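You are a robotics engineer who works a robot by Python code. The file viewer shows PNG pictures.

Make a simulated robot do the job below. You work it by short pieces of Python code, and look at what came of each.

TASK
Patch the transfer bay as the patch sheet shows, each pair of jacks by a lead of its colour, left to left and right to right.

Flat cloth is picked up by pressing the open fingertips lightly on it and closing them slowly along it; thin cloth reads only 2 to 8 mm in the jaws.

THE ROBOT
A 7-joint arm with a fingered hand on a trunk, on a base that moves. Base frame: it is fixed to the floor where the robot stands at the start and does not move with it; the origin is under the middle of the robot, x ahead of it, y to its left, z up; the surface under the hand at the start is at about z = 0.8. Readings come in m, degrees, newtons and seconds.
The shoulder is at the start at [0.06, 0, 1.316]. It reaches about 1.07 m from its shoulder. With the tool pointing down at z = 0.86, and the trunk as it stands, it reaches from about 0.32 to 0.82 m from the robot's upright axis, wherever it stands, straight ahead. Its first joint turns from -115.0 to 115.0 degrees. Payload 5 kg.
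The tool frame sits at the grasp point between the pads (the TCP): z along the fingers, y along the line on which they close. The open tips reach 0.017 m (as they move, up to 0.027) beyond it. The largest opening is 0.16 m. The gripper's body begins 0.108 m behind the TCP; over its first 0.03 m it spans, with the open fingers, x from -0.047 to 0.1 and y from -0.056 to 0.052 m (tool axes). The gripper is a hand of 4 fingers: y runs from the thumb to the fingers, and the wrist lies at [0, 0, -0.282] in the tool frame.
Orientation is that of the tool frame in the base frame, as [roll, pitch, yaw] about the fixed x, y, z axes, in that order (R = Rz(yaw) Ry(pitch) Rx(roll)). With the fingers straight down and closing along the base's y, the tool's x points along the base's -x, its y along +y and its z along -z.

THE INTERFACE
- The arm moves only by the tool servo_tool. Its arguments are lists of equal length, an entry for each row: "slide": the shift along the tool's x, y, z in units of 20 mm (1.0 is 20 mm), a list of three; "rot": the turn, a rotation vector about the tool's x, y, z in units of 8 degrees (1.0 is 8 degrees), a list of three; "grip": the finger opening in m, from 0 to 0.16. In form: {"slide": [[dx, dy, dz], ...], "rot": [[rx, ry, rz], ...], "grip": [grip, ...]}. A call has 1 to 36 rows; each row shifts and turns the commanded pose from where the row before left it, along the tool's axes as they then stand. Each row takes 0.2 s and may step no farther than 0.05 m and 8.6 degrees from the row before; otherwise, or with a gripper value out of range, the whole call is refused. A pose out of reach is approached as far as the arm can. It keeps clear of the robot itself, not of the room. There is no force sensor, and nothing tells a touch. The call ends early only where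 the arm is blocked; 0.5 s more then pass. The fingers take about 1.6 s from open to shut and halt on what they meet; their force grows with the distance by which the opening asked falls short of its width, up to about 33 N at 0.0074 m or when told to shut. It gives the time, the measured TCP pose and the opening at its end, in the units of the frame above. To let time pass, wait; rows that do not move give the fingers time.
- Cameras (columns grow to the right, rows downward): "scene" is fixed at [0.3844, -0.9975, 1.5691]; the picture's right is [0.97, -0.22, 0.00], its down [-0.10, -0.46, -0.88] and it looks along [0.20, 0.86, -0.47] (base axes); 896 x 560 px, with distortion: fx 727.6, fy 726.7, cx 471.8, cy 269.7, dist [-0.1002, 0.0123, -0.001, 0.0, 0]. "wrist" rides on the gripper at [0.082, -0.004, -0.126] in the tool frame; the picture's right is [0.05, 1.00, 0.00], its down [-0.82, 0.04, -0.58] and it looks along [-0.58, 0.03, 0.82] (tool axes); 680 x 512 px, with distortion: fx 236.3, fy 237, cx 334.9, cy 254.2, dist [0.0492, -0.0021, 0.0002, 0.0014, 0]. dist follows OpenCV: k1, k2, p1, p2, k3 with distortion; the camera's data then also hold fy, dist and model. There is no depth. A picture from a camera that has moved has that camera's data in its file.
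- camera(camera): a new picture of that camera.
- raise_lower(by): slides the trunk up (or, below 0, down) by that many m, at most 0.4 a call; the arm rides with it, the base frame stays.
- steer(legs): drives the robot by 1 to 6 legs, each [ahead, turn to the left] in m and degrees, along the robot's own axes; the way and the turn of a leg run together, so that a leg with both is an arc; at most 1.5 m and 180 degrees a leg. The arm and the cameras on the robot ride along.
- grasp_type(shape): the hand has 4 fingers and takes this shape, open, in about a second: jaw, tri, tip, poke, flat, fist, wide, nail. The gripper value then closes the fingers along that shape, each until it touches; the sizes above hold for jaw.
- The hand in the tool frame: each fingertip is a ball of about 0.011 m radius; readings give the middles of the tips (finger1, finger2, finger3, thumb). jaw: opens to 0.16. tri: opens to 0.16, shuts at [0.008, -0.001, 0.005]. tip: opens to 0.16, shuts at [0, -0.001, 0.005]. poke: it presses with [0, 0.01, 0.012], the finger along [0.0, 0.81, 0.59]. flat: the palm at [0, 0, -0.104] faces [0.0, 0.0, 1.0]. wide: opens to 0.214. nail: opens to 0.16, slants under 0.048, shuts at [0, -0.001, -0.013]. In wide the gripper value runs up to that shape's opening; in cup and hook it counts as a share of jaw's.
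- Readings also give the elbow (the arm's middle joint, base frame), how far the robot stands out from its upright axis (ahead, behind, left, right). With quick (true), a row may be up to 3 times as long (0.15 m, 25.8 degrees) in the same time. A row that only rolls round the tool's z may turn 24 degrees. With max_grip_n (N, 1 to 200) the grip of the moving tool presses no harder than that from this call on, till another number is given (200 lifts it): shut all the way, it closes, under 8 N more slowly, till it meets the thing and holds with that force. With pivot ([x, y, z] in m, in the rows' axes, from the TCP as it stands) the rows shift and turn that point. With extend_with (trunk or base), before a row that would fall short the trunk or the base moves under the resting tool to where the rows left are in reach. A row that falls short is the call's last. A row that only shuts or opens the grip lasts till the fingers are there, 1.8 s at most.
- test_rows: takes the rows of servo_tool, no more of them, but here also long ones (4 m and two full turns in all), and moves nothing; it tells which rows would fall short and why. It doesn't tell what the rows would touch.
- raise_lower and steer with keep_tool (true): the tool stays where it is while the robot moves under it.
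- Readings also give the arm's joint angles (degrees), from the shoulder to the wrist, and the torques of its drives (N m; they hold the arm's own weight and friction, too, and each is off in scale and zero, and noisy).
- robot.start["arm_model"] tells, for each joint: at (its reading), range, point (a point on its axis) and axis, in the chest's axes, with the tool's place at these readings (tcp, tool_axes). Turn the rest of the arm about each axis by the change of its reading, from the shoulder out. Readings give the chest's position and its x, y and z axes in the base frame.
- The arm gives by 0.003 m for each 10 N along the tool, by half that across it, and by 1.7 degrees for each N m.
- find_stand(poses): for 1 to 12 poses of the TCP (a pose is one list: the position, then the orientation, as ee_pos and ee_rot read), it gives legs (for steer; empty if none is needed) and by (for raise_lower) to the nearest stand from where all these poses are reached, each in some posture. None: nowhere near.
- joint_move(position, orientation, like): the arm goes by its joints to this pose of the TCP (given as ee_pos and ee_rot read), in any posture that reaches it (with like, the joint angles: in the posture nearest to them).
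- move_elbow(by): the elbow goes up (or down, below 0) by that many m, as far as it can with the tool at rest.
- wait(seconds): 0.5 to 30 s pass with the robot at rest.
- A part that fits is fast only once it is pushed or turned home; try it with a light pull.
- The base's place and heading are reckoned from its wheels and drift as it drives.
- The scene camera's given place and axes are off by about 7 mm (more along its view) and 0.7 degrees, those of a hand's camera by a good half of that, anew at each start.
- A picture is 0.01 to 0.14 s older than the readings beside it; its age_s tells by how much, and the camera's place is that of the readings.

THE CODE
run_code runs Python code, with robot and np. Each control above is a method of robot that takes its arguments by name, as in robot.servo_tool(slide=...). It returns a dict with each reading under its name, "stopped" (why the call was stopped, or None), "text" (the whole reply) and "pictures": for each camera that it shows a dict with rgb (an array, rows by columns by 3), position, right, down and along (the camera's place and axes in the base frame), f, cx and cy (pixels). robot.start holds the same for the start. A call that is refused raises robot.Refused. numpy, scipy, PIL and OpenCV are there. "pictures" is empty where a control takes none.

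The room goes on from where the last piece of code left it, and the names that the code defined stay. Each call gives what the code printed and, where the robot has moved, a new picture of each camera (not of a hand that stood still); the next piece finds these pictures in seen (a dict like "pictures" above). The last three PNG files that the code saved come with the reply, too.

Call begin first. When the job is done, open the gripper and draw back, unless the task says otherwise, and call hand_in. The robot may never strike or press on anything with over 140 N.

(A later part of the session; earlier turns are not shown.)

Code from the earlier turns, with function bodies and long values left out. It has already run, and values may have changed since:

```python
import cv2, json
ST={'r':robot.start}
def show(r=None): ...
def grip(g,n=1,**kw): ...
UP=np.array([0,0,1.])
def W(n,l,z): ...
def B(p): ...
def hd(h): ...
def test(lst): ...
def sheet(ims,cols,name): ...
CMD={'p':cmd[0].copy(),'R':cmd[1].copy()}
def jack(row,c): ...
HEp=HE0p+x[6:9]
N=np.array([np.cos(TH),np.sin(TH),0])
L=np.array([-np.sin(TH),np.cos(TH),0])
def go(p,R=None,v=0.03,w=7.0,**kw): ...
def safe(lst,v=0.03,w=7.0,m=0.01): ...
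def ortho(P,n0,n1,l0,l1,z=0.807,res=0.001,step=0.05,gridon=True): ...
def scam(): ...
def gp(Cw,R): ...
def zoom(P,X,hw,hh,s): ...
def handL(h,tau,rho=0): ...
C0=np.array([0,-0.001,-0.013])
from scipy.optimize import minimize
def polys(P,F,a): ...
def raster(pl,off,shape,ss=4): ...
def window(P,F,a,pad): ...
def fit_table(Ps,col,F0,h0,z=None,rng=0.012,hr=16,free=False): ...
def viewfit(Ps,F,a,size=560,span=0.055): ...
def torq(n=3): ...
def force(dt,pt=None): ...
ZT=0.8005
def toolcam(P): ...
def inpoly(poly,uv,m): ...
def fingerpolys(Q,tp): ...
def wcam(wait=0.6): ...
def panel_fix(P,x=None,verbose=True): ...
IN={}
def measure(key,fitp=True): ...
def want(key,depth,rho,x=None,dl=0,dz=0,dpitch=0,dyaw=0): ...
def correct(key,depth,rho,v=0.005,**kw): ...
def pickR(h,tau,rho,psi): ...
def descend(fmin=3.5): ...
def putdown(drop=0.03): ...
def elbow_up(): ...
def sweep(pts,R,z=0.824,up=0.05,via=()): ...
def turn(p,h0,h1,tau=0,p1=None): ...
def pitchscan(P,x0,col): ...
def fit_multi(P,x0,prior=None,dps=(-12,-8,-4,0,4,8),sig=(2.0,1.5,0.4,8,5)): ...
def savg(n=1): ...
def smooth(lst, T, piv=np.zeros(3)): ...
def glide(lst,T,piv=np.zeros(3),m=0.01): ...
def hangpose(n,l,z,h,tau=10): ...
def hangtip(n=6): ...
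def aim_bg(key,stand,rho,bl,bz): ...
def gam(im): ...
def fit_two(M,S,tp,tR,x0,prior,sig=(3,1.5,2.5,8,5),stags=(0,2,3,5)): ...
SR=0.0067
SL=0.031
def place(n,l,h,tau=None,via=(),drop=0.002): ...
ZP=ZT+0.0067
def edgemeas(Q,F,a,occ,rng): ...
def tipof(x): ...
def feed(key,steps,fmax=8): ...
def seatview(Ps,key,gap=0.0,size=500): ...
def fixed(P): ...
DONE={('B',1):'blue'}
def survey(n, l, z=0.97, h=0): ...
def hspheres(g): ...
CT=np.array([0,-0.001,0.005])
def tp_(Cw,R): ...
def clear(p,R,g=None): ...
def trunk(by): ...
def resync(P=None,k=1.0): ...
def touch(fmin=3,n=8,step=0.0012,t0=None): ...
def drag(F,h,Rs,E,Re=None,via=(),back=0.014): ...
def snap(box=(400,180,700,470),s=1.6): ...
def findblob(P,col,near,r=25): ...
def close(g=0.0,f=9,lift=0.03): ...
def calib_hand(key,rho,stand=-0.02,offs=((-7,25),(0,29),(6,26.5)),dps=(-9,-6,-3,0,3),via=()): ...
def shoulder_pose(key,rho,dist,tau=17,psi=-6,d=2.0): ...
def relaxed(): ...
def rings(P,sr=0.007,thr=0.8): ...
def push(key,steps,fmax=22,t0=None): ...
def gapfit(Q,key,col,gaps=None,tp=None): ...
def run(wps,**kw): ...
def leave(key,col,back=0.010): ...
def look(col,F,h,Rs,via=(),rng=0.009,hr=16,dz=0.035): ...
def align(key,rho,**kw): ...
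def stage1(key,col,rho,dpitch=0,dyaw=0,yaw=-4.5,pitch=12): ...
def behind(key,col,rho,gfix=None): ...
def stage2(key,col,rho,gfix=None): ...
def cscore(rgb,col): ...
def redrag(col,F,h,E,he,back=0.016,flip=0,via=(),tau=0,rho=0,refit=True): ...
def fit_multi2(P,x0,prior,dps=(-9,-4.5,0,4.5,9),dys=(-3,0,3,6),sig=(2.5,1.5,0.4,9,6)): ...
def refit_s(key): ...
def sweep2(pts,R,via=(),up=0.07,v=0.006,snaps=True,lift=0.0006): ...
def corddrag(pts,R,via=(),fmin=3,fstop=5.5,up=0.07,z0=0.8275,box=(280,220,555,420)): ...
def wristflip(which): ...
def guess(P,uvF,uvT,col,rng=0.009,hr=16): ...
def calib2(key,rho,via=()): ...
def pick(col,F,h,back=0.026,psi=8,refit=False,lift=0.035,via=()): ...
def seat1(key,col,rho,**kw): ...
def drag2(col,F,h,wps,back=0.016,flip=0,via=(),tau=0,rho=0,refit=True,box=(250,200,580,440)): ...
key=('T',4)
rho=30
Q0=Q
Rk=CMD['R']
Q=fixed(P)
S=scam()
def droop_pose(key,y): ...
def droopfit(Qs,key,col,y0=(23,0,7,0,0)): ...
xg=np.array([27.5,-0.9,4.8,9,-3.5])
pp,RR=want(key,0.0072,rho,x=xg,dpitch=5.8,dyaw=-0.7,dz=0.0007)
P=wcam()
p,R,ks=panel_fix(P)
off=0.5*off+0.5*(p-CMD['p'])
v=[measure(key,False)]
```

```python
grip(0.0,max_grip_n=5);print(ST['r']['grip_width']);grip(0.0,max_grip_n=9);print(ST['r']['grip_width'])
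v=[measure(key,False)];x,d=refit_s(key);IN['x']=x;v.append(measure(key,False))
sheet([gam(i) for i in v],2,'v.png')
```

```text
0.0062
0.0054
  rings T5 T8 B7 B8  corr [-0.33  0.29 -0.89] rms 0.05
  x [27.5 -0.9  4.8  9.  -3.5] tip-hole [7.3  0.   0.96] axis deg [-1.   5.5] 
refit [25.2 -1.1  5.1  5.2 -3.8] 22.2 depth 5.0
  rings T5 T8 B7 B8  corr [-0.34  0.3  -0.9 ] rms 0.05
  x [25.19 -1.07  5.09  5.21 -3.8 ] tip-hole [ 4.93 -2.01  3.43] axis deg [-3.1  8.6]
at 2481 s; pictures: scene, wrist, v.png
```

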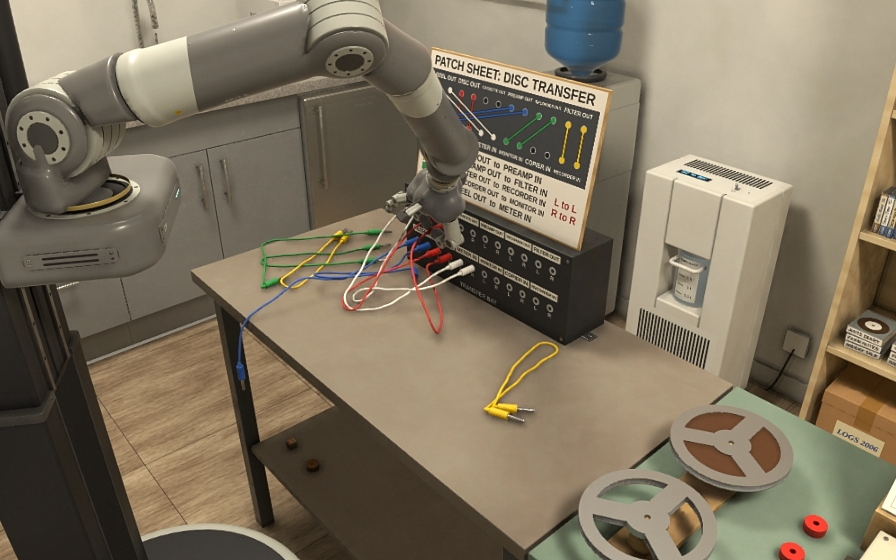

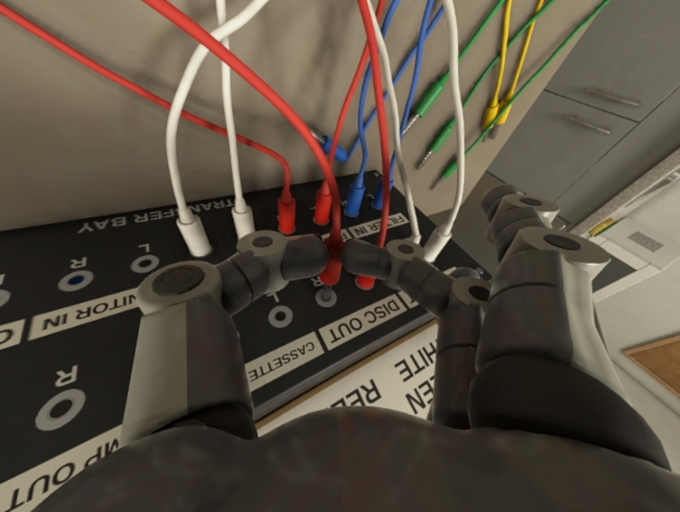

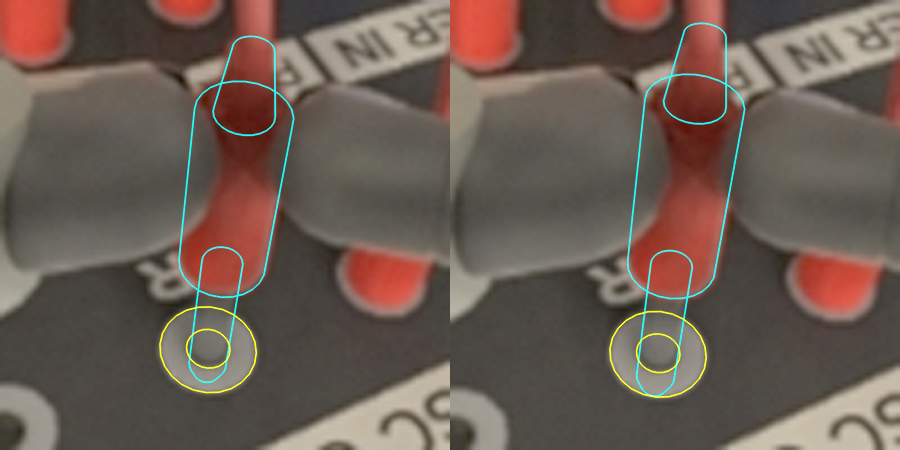

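```python
IN['x']=np.array([26.3,-1.0,5.8,8,-3.6]);measure(key,False)
correct(key,0.005,rho,v=0.0015);v=[measure(key,False)]
if np.hypot(*IN['e'][1:])>0.6: correct(key,0.005,rho,v=0.0015);v=[measure(key,False)]
IN['t0']=torq(3)
v+=feed(key,[2,2,2],fmax=5);x,d=refit_s(key);print(gapfit(fixed(IN['P']),key,'red'))
sheet([gam(i) for i in v],4,'v.png')
```

```text
rings T5 T8 B7 B8  corr [-0.34  0.31 -0.89] rms 0.05
  x [26.3 -1.   5.8  8.  -3.6] tip-hole [ 6.21 -0.12  0.74] axis deg [-1.6  6.3] 
  rings T5 T8 B7 B8  corr [ 0.14  0.52 -0.42] rms 0.08
  x [26.3 -1.   5.8  8.  -3.6] tip-hole [ 3.92 -0.69 -1.06] axis deg [-0.   0.3] 
  rings T5 T8 B7 B8  corr [ 0.05  0.3  -0.72] rms 0.03
  x [26.3 -1.   5.8  8.  -3.6] tip-hole [ 4.63 -0.26  0.04] axis deg [-0.2 -0.2] 
  rings T5 T8 B7 B8  corr [-0.18  0.19 -0.85] rms 0.02
  x [26.3 -1.   5.8  8.  -3.6] tip-hole [ 7.42  0.02 -0.38] axis deg [-0.1 -0.3] 
force [-0.8 -0.1 -0.6] 0.0052 clear [(11.6, 's3/bay'), (29.7, 's3/sheet')]
  rings T5 T8 B7 B8  corr [-0.11  1.01 -0.99] rms 0.04
  x [26.3 -1.   5.8  8.  -3.6] tip-hole [ 8.5  -0.25 -0.29] axis deg [-0.1 -0.2] 
force [-2.3  0.2  0.4] 0.0052 clear [(10.6, 's3/bay'), (28.8, 's3/sheet')]
  rings T5 T8 B7 B8  corr [-0.09  0.14 -1.44] rms 0.07
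  x [26.3 -1.   5.8  8.  -3.6] tip-hole [ 9.3  -0.43  0.46] axis deg [-0.1 -0.3] 
force [-2.8  0.7 -0.6] 0.0052 clear [(9.7, 's3/bay'), (27.8, 's3/sheet')]
refit [25.3 -0.5  4.8  8.3 -4. ] 20.0 depth 8.3
  rings T5 T8 B7 B8  corr [-0.09  0.14 -1.44] rms 0.07
20.0
at 2493 s; pictures: scene, wrist, v.png
```

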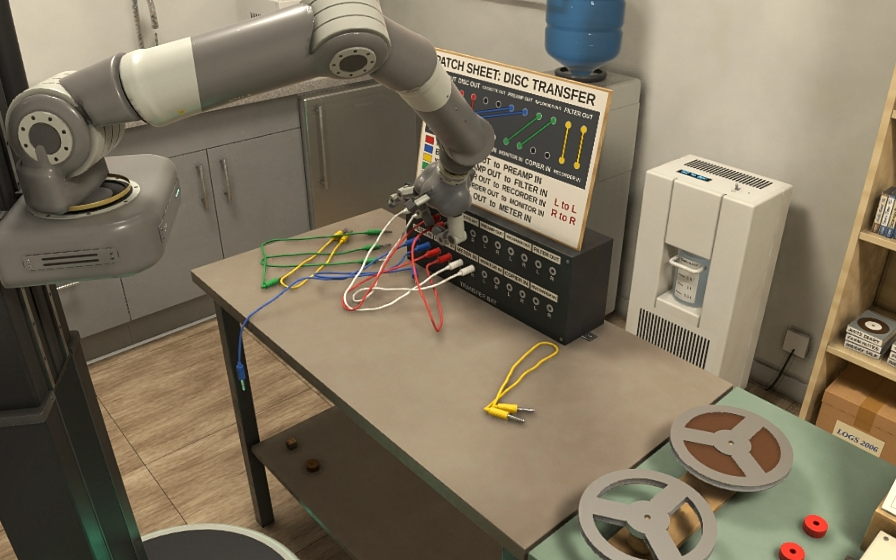

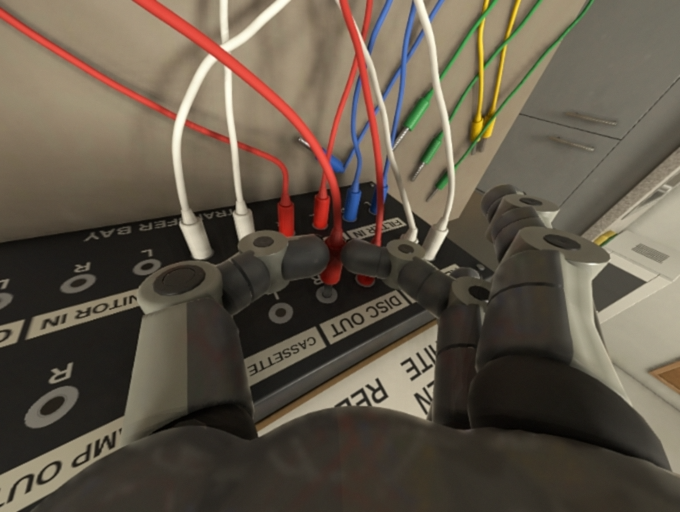

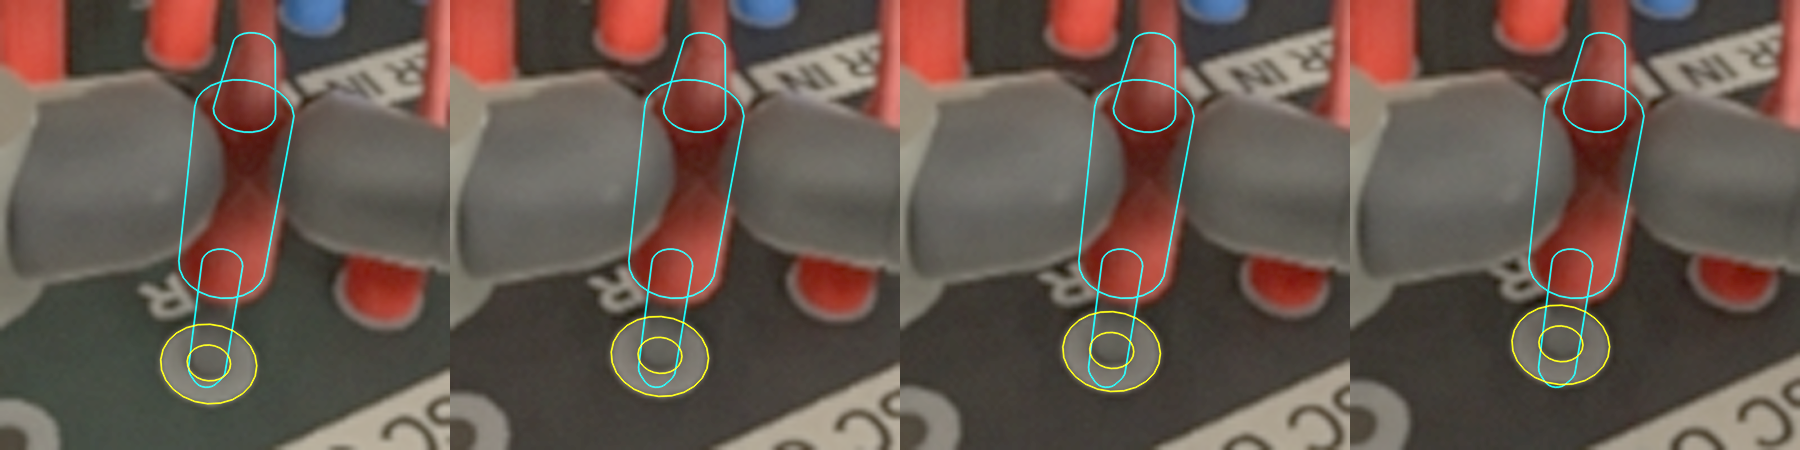

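```python
v=feed(key,[2,2],fmax=6);x,d=refit_s(key);g=gapfit(fixed(IN['P']),key,'red');print(g)
sheet([gam(i) for i in v],4,'v.png')
```

```text
rings T5 T8 B7 B8  corr [ 0.24  0.14 -0.45] rms 0.04
  x [26.3 -1.   5.8  8.  -3.6] tip-hole [12.82 -0.75  0.85] axis deg [-0.1 -0.3] 
force [-2.2  0.  -0.2] 0.0048 clear [(6.2, 's3/bay'), (24.3, 's3/sheet')]
  rings T5 T8 B7 B8  corr [-0.53  0.97 -0.18] rms 0.04
  x [26.3 -1.   5.8  8.  -3.6] tip-hole [14.75 -0.65  0.4 ] axis deg [-0.1 -0.2] 
force [-2.9  0.2 -0.1] 0.0049 clear [(4.4, 's3/bay'), (22.5, 's3/sheet')]
refit [23.9 -0.5  5.7  8.  -3.8] 20.2 depth 12.4
  rings T5 T8 B7 B8  corr [-0.53  0.97 -0.18] rms 0.04
16.5
at 2498 s; pictures: scene, wrist, v.png
```

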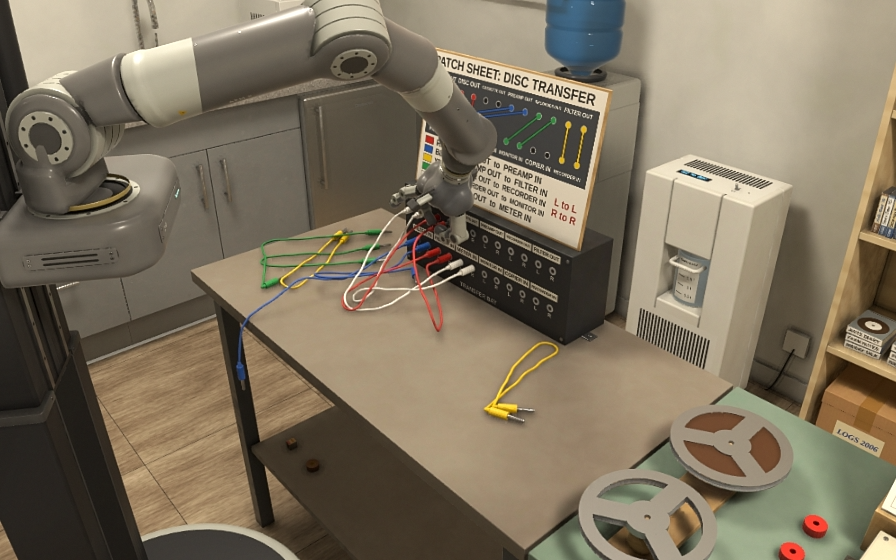

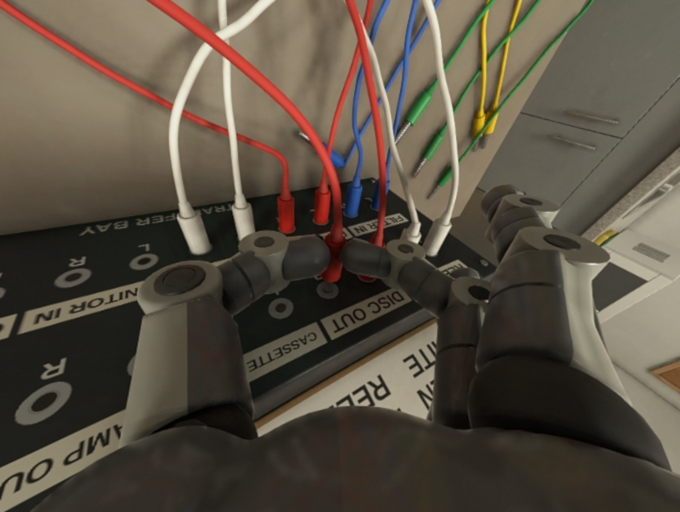

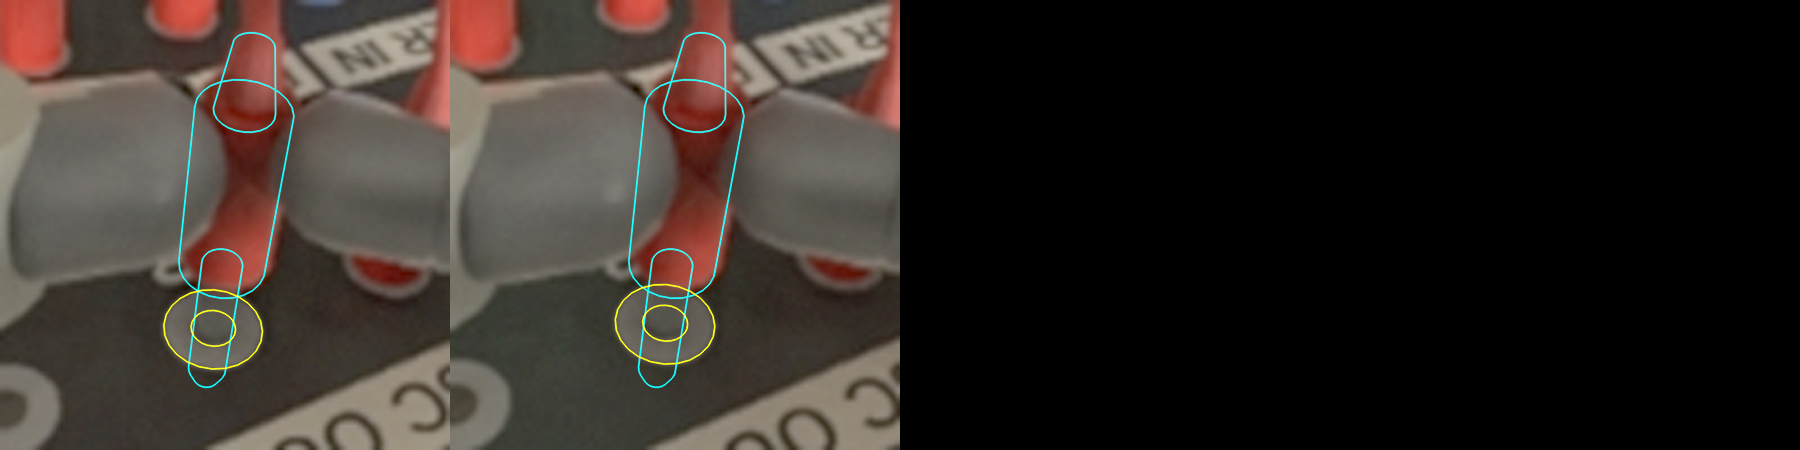

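```python
def stage2(key,col,rho,gfix=None):
    relaxed();g,v=behind(key,col,rho,gfix)
    if g>23 or ST['r']['grip_width']>0.002: print('not behind');return False,v
    t0=torq(3);log=[];IN['t2']=t0
    for i in range(22):
        e=log[-1][0] if log else -60
        Q,l=push(key,[3 if e<-44.5 else 2],fmax=40,t0=t0);log+=l
        e,f=log[-1]
        if e>-42.5 and -f>15.5 and e-log[-2][0]<0.7: break
        if -f>28 or e>-38.5 or (e<-56.5 and -f>7.5): print('UNEXPECTED');return False,v+seatview([Q],key,size=450)
    v+=leave(key,col);return True,v
ok,v=stage2(key,'red',rho,gfix=17.5)
sheet(v,4,'v.png');print(ok,DONE)
```

```text
rings T5 T8 B7 B8  corr [ 0.33  1.31 -0.94] rms 0.05
  rings T5 T8 B8  corr [-0.06  1.22  0.29] rms 0.03
gap 17.0 off [-0.7449 -0.5899 -1.2649]
  rings T5 T8 B7 B8  corr [-0.13  1.33 -0.47] rms 0.06
pinch [-57.3  -0.5   1.8] 0.0001
  pinch [-54.6  -0.6   1.4] f [-1.6  0.7 -0.4] w 0.0001 clr [(19, 's3/bay')] 4
  pinch [-53.8  -0.5   1.2] f [-5.6  0.9  0.1] w 0.0001 clr [(19, 's3/bay')] 4
  pinch [-52.1  -0.5   1.7] f [-8.4  0.6  0.5] w 0.0001 clr [(17, 's3/bay')] 4
  pinch [-50.8  -0.1   1.3] f [-13.8   0.2   0.8] w 0.0001 clr [(15, 's3/bay')] 4
  pinch [-47.3  -0.5   1.4] f [-11.1   1.4   1.5] w 0.0001 clr [(12, 's3/bay')] 4
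  pinch [-44.7  -0.5   1.4] f [-11.3   0.8   1.4] w 0.0001 clr [(10, 's3/bay')] 4
  pinch [-41.7  -0.4   1.2] f [-11.7   1.2   1.4] w 0.0001 clr [(7, 's3/bay')] 4
  pinch [-41.   -0.5   1.2] f [-13.9   1.7   0.8] w 0.0001 clr [(6, 's3/bay')] 4
  pinch [-40.8  -0.2   1. ] f [-20.    1.4   1.1] w 0.0001 clr [(6, 's3/bay')] 4
  rings T8 T9 T10 T11 T12 B7 B8 B9 B10 B11 B12  corr [ 0.06  0.82 -0.35] rms 0.04
gap wrist 0.5 scene 2.5
True {('B', 1): 'blue', ('B', 2): 'blue', ('B', 3): 'red', ('B', 4): 'red', ('B', 5): 'white', ('B', 6): 'white', ('T', 1): 'white', ('T', 2): 'white', ('T', 3): 'red', ('T', 4): 'red'}
at 2529 s; pictures: scene, wrist, v.png
```

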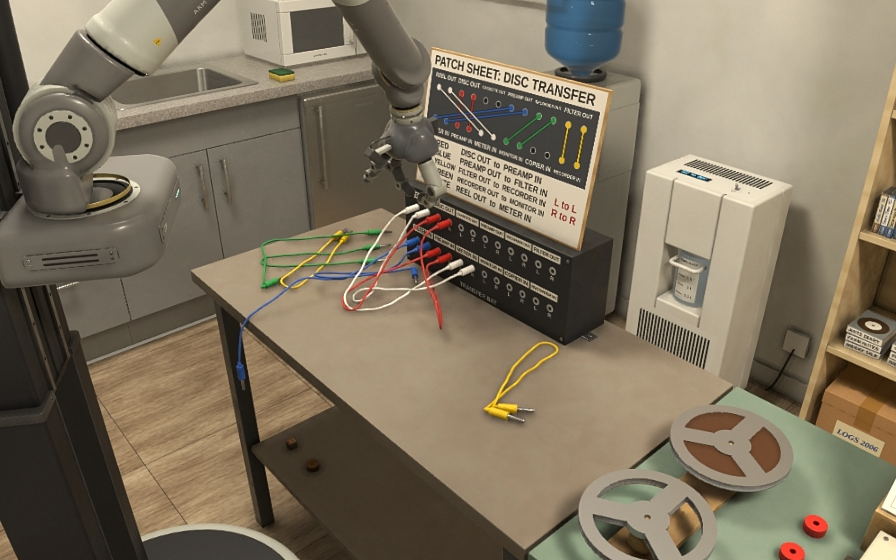

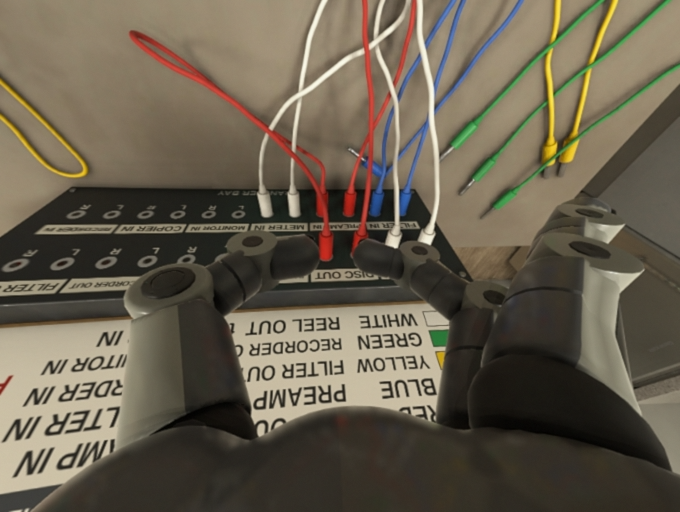

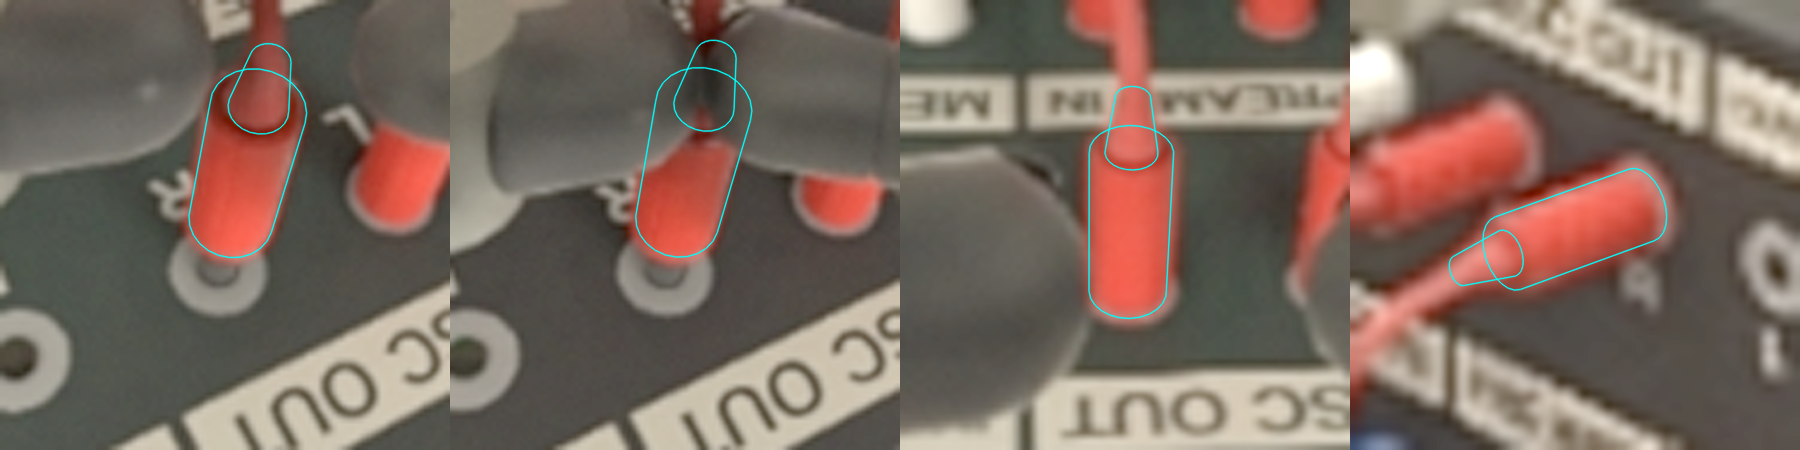

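```python
import inspect
show()
print(DONE)
```

```text
t 2529.3 p [0.572, 0.3179, 1.0176] [174.5, 9.8, -151.4] g 0.019 q [-9.4, 42.5, 26.1, 101.5, -32.4, 36.1, -81.5]
{('B', 1): 'blue', ('B', 2): 'blue', ('B', 3): 'red', ('B', 4): 'red', ('B', 5): 'white', ('B', 6): 'white', ('T', 1): 'white', ('T', 2): 'white', ('T', 3): 'red', ('T', 4): 'red'}
at 2529 s; pictures: none, as the robot has not moved
```

```python
S=scam();P=wcam()
from PIL import Image
Image.fromarray(S['rgb']).resize((1792,1120),Image.BICUBIC).save('s.png')
Image.fromarray(P['rgb']).resize((1360,1024),Image.BICUBIC).save('w.png')
```

```text
at 2530 s; pictures: scene, wrist, s.png, w.png
```

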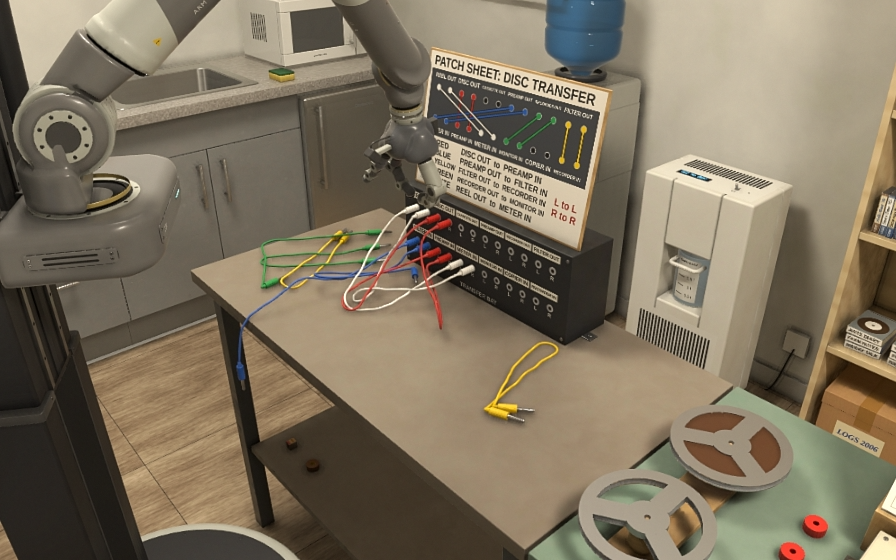

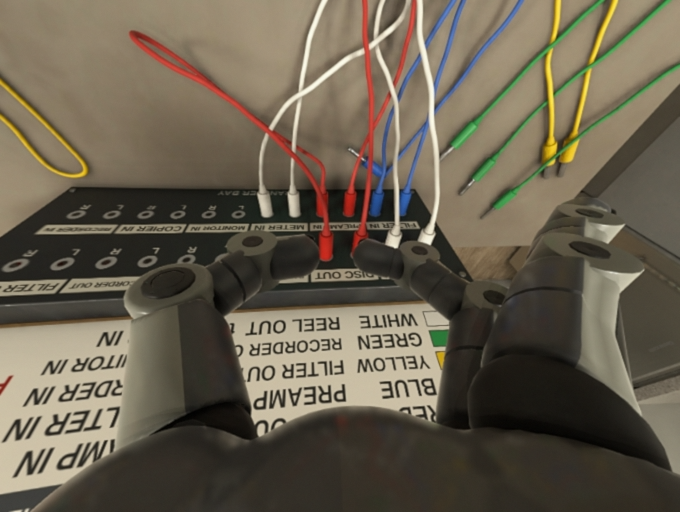

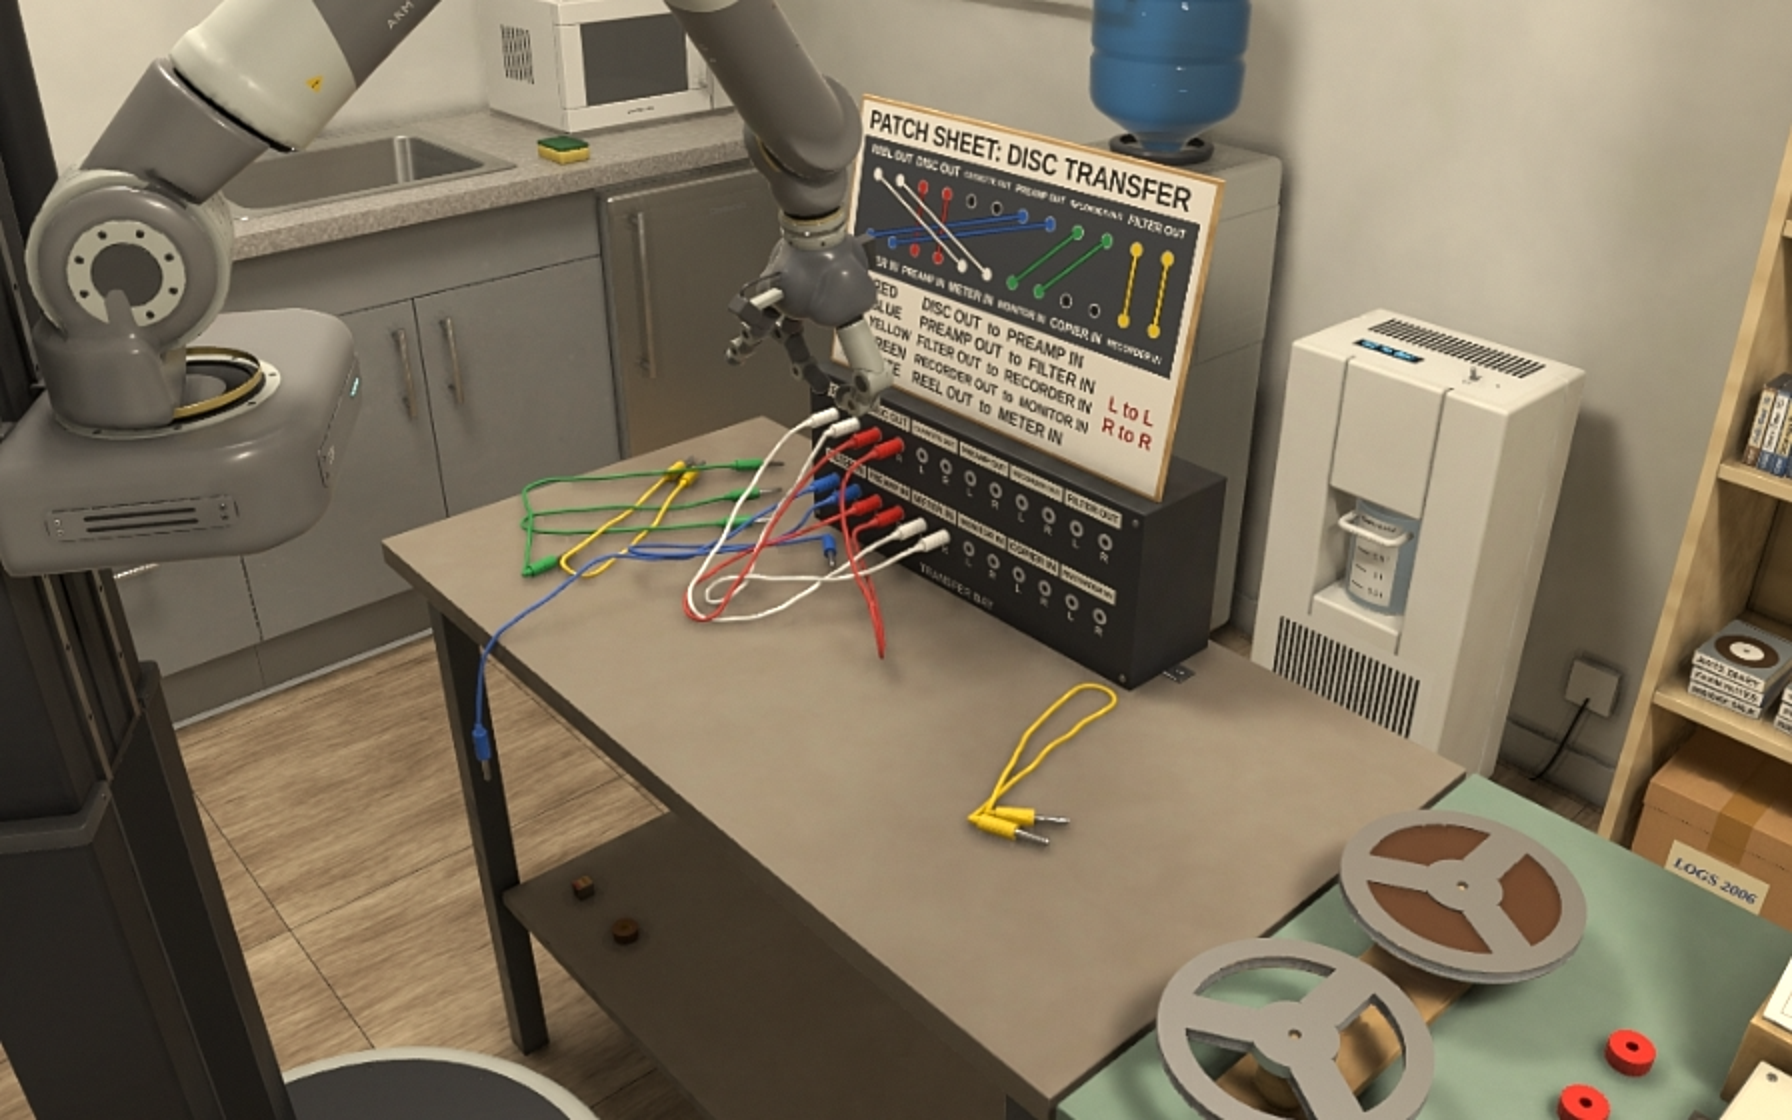

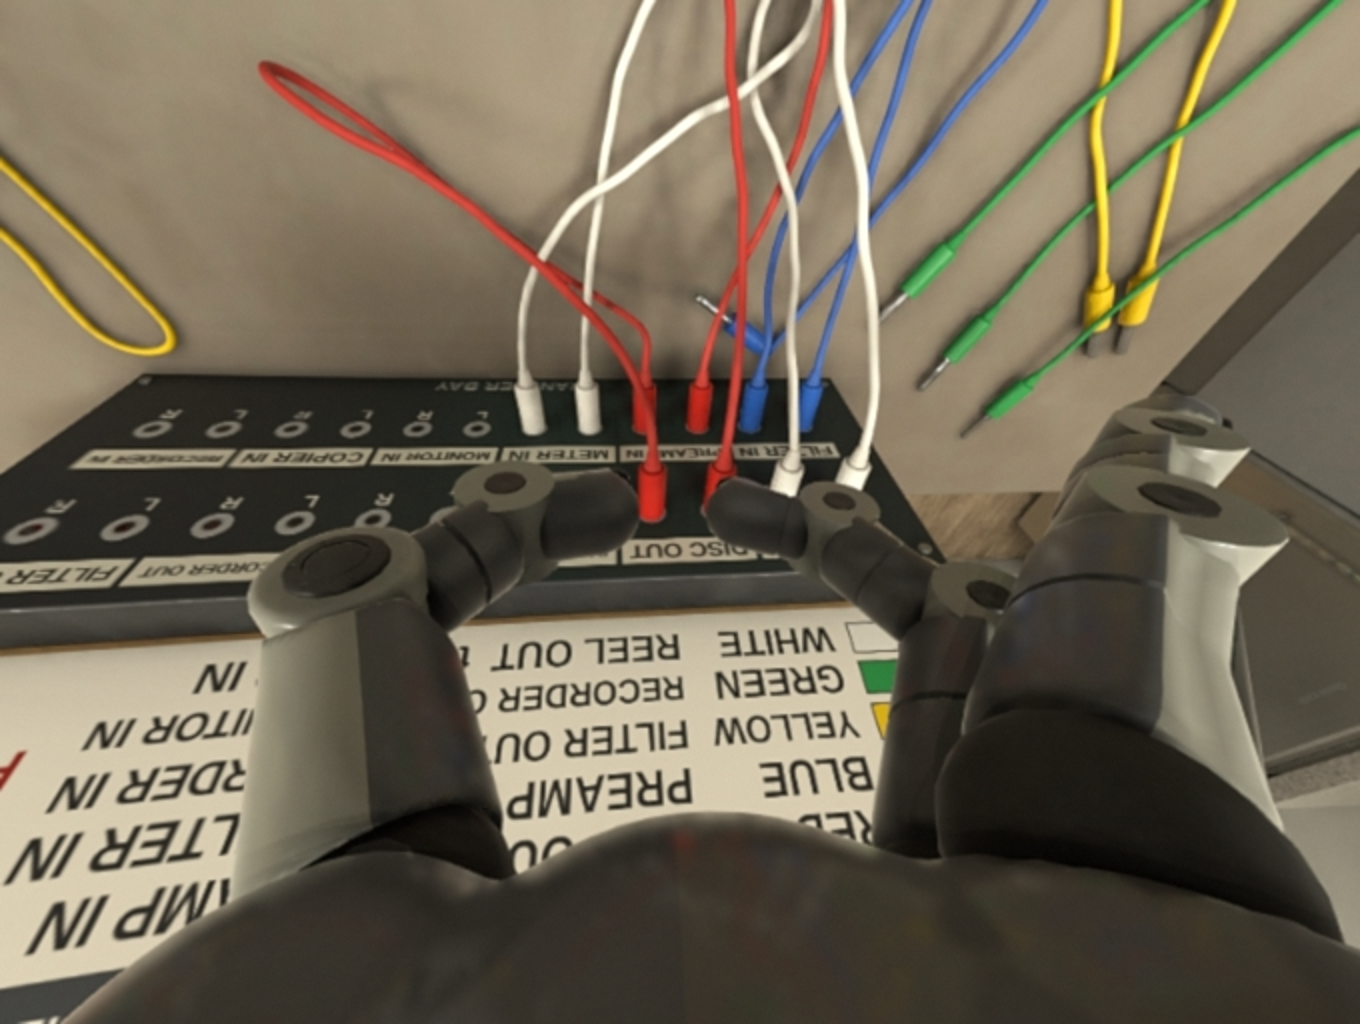

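```python
print(C0,CT,HEp,hspheres(0.0))
```

```text
[ 0.    -0.001 -0.013] [ 0.    -0.001  0.005] [ 0.0818 -0.0056 -0.1288] [('th', (0, -0.012, -0.014), 0.012), ('fi', (0, 0.011, -0.012), 0.011), ('thk', (0, -0.04, -0.018), 0.014), ('fik', (0, 0.039, -0.017), 0.012), ('thk2', (0, -0.063, -0.055), 0.019), ('fik2', (0, 0.06, -0.055), 0.014), ('s1', (0.03, 0.124, -0.014), 0.011), ('s3', (-0.03, 0.124, -0.014), 0.011), ('s1k', (0.03, 0.075, -0.06), 0.013), ('s3k', (-0.03, 0.075, -0.06), 0.013), ('body', (0, 0.01, -0.135), 0.047), ('body2', (0, -0.02, -0.135), 0.04), ('box', (-0.04, 0, -0.115), 0.0085), ('cam', (0.085, 0, -0.125), 0.02), ('wr', (0, 0, -0.282), 0.06)]
at 2530 s; pictures: none, as the robot has not moved
```

```python
safe([gp(W(0.60,0.05,1.07),handL(0,10,5)),gp(W(0.64,0.24,1.0),handL(0,0,0))],v=0.025)
P1=wcam(0.6);resync(P1);P1=wcam()
Image.fromarray(gam(ortho(P1,0.33,0.85,-0.02,0.43,res=0.0005))).save('o.png');show()
```

```text
t 2534.8 p [0.4379, 0.5305, 0.988] [179.6, 0.0, -150.7] g 0.019 q [-40.6, 55.2, 21.9, 79.0, -38.7, 58.4, -66.2]
at 2535 s; pictures: scene, wrist, o.png
```

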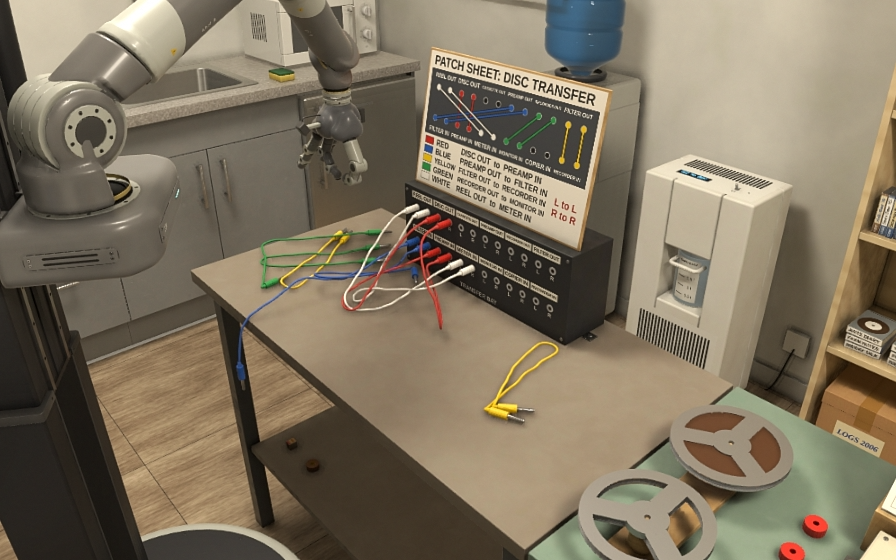

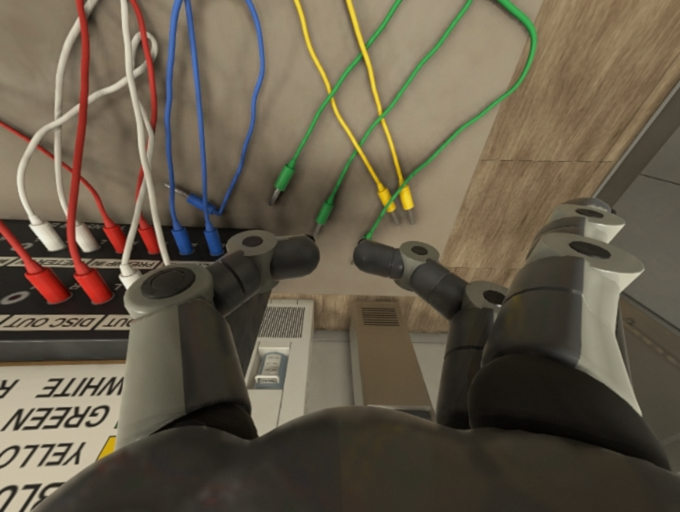

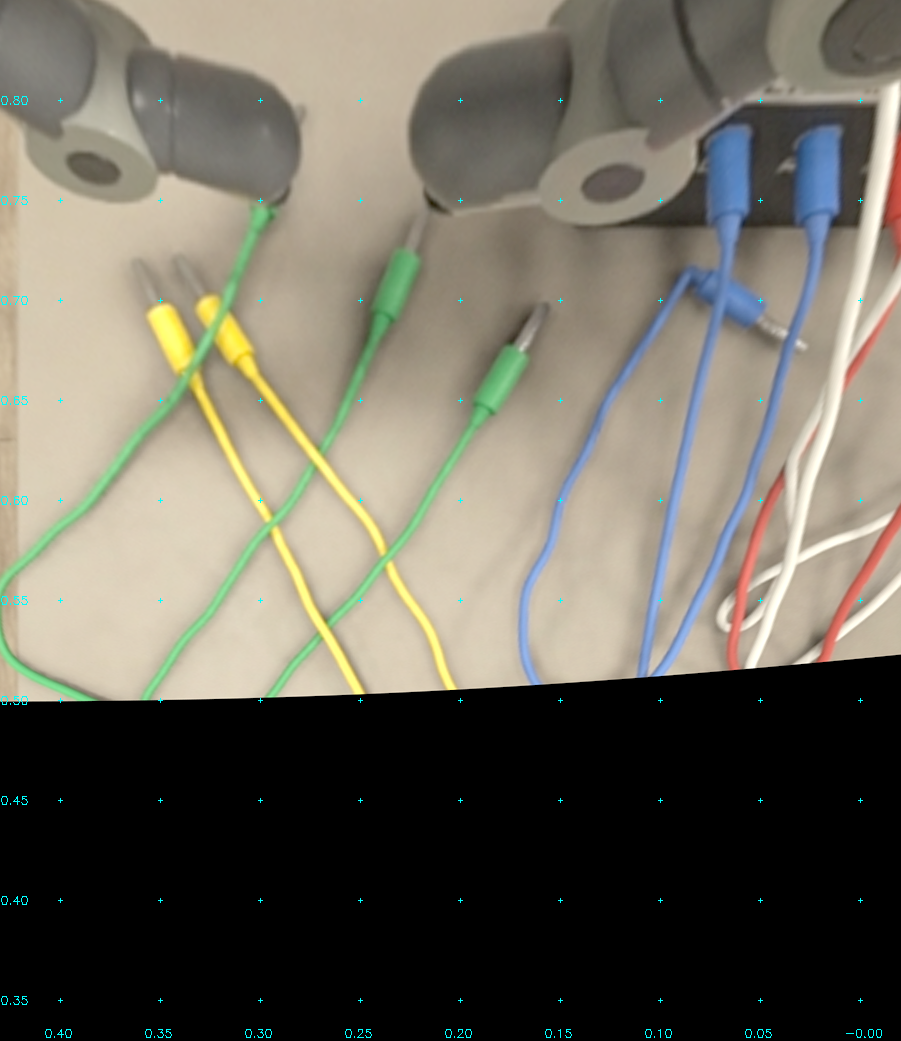

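```python
safe([gp(W(0.50,0.25,1.0),handL(0,-12,0))],v=0.025)
P2=wcam(0.6)
Image.fromarray(gam(ortho(P2,0.30,0.70,0.0,0.47,res=0.0004))).save('o.png');show()
```

```text
t 2537.0 p [0.3083, 0.4628, 0.9878] [179.6, -12.0, -150.7] g 0.019 q [-38.7, 48.2, 26.6, 97.1, -33.2, 58.4, -63.2]
at 2537 s; pictures: scene, wrist, o.png
```

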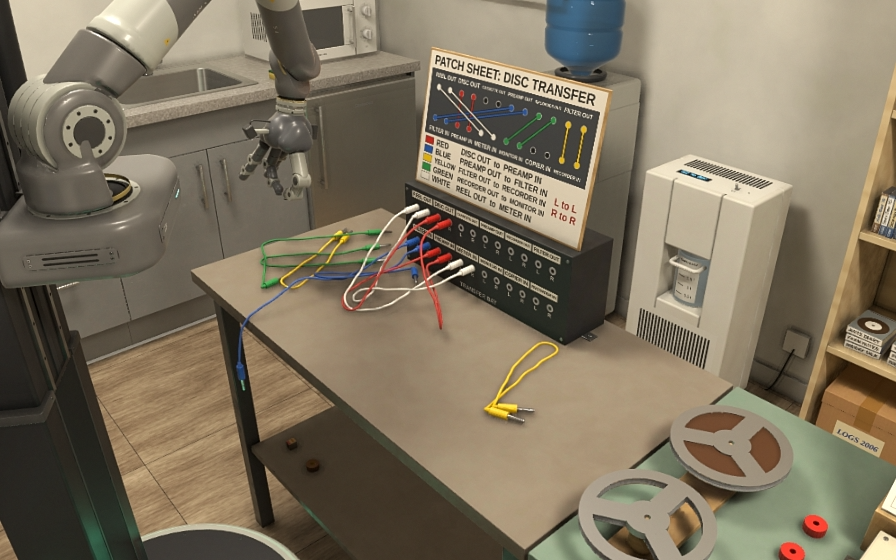

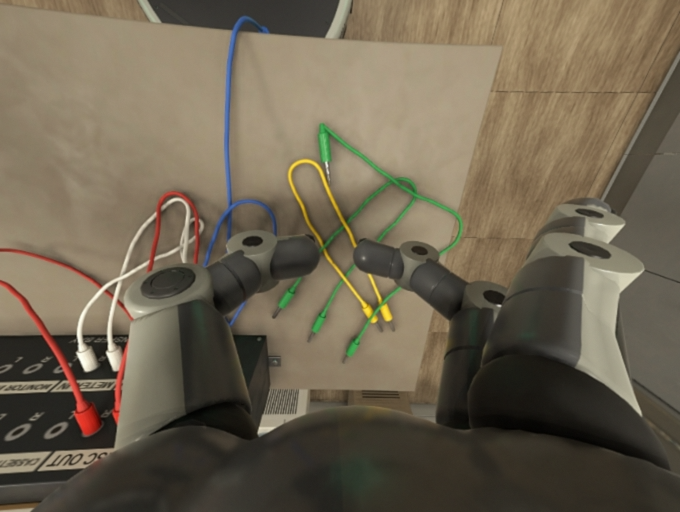

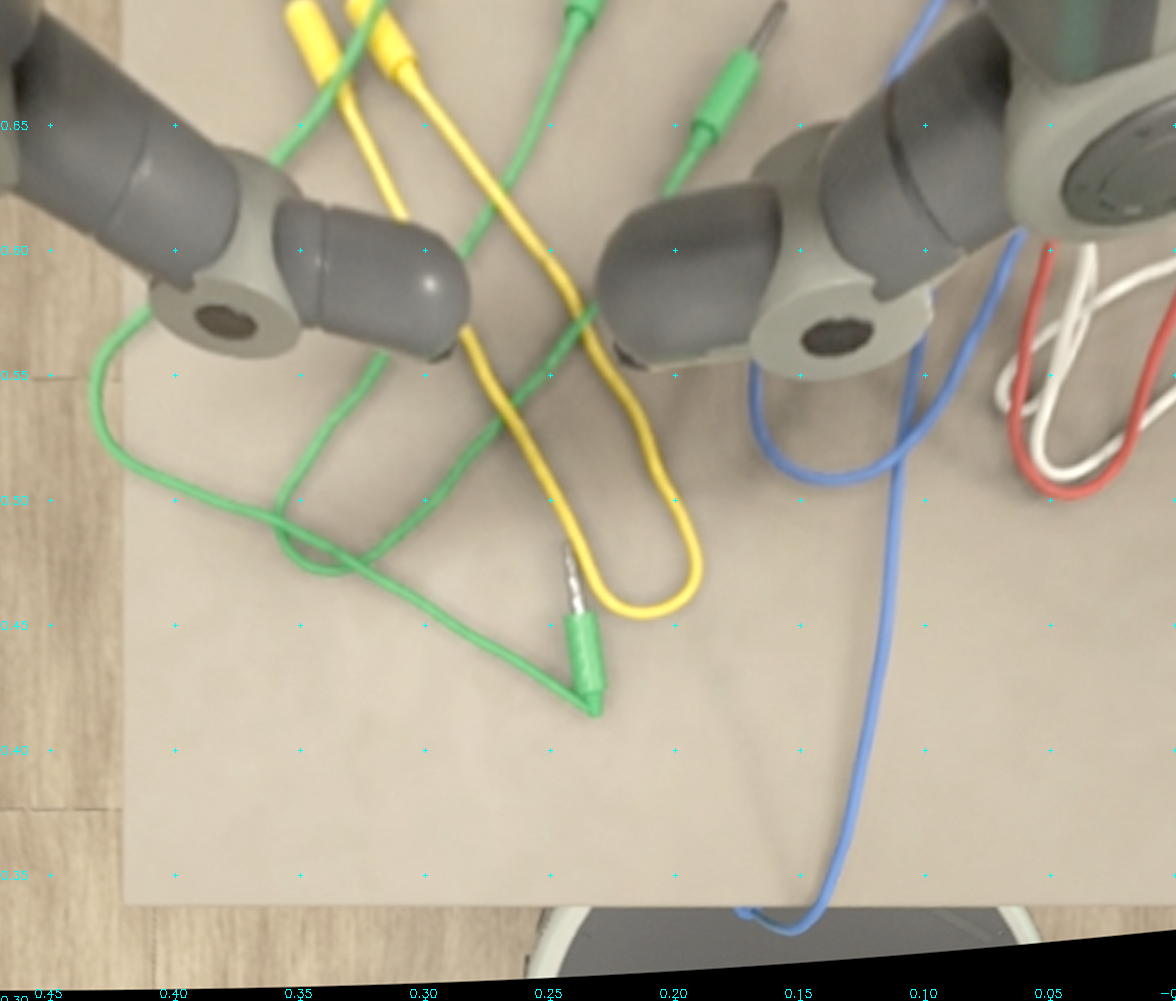

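```python
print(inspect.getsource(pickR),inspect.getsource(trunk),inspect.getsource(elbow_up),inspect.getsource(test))
F0=W(0.78,0.293,ZP);h0=-5
R=pickR(h0,15,1.8,8);Cw=F0-hd(h0)*0.02;Cw[2]=ZT+0.013
print(test([gp(Cw+UP*0.07,R),gp(Cw,R)]))
lift=[hangpose(0.68,0.31,0.90,0,15),hangpose(0.58,0.32,1.02,0),hangpose(0.50,0.30,1.17,0),hangpose(0.44,0.26,1.32,0),hangpose(0.43,0.24,1.45,0),hangpose(0.42,0.12,1.46,-45),hangpose(0.44,0.05,1.44,-90)]
print(test([gp(Cw+UP*0.07,R),gp(Cw,R)]+lift))
safe([gp(W(0.66,0.28,0.96),handL(0,10,0)),gp(Cw+UP*0.065,R)],v=0.02)
P=wcam(0.6);resync(P,0.9);F,h,c,a=fit_table([P],'green',F0,h0,rng=0.015,hr=16);print(B(F),h,c)
sheet(viewfit([P],F,a,450),1,'v.png');show();print(ST['r'].keys())
```

```text
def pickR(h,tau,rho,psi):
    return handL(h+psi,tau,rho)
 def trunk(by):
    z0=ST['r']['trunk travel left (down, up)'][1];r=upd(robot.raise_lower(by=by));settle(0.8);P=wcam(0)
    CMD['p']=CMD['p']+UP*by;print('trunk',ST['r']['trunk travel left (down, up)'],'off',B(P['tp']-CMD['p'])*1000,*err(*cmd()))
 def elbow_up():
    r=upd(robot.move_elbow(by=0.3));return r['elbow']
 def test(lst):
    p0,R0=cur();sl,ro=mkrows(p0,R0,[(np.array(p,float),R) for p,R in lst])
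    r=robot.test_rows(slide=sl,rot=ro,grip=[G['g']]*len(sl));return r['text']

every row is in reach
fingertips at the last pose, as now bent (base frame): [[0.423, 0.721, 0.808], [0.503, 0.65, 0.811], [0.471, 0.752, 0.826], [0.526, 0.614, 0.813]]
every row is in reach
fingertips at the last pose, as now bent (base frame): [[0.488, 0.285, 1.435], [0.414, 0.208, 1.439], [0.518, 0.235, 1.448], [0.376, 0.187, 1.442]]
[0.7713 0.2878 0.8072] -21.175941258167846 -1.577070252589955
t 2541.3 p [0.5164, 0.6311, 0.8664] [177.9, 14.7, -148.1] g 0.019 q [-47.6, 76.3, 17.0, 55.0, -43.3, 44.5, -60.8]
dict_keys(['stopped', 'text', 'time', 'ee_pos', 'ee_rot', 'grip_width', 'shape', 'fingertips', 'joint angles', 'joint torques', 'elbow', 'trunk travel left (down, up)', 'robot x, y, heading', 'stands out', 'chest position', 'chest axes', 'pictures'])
at 2541 s; pictures: scene, wrist, v.png
```

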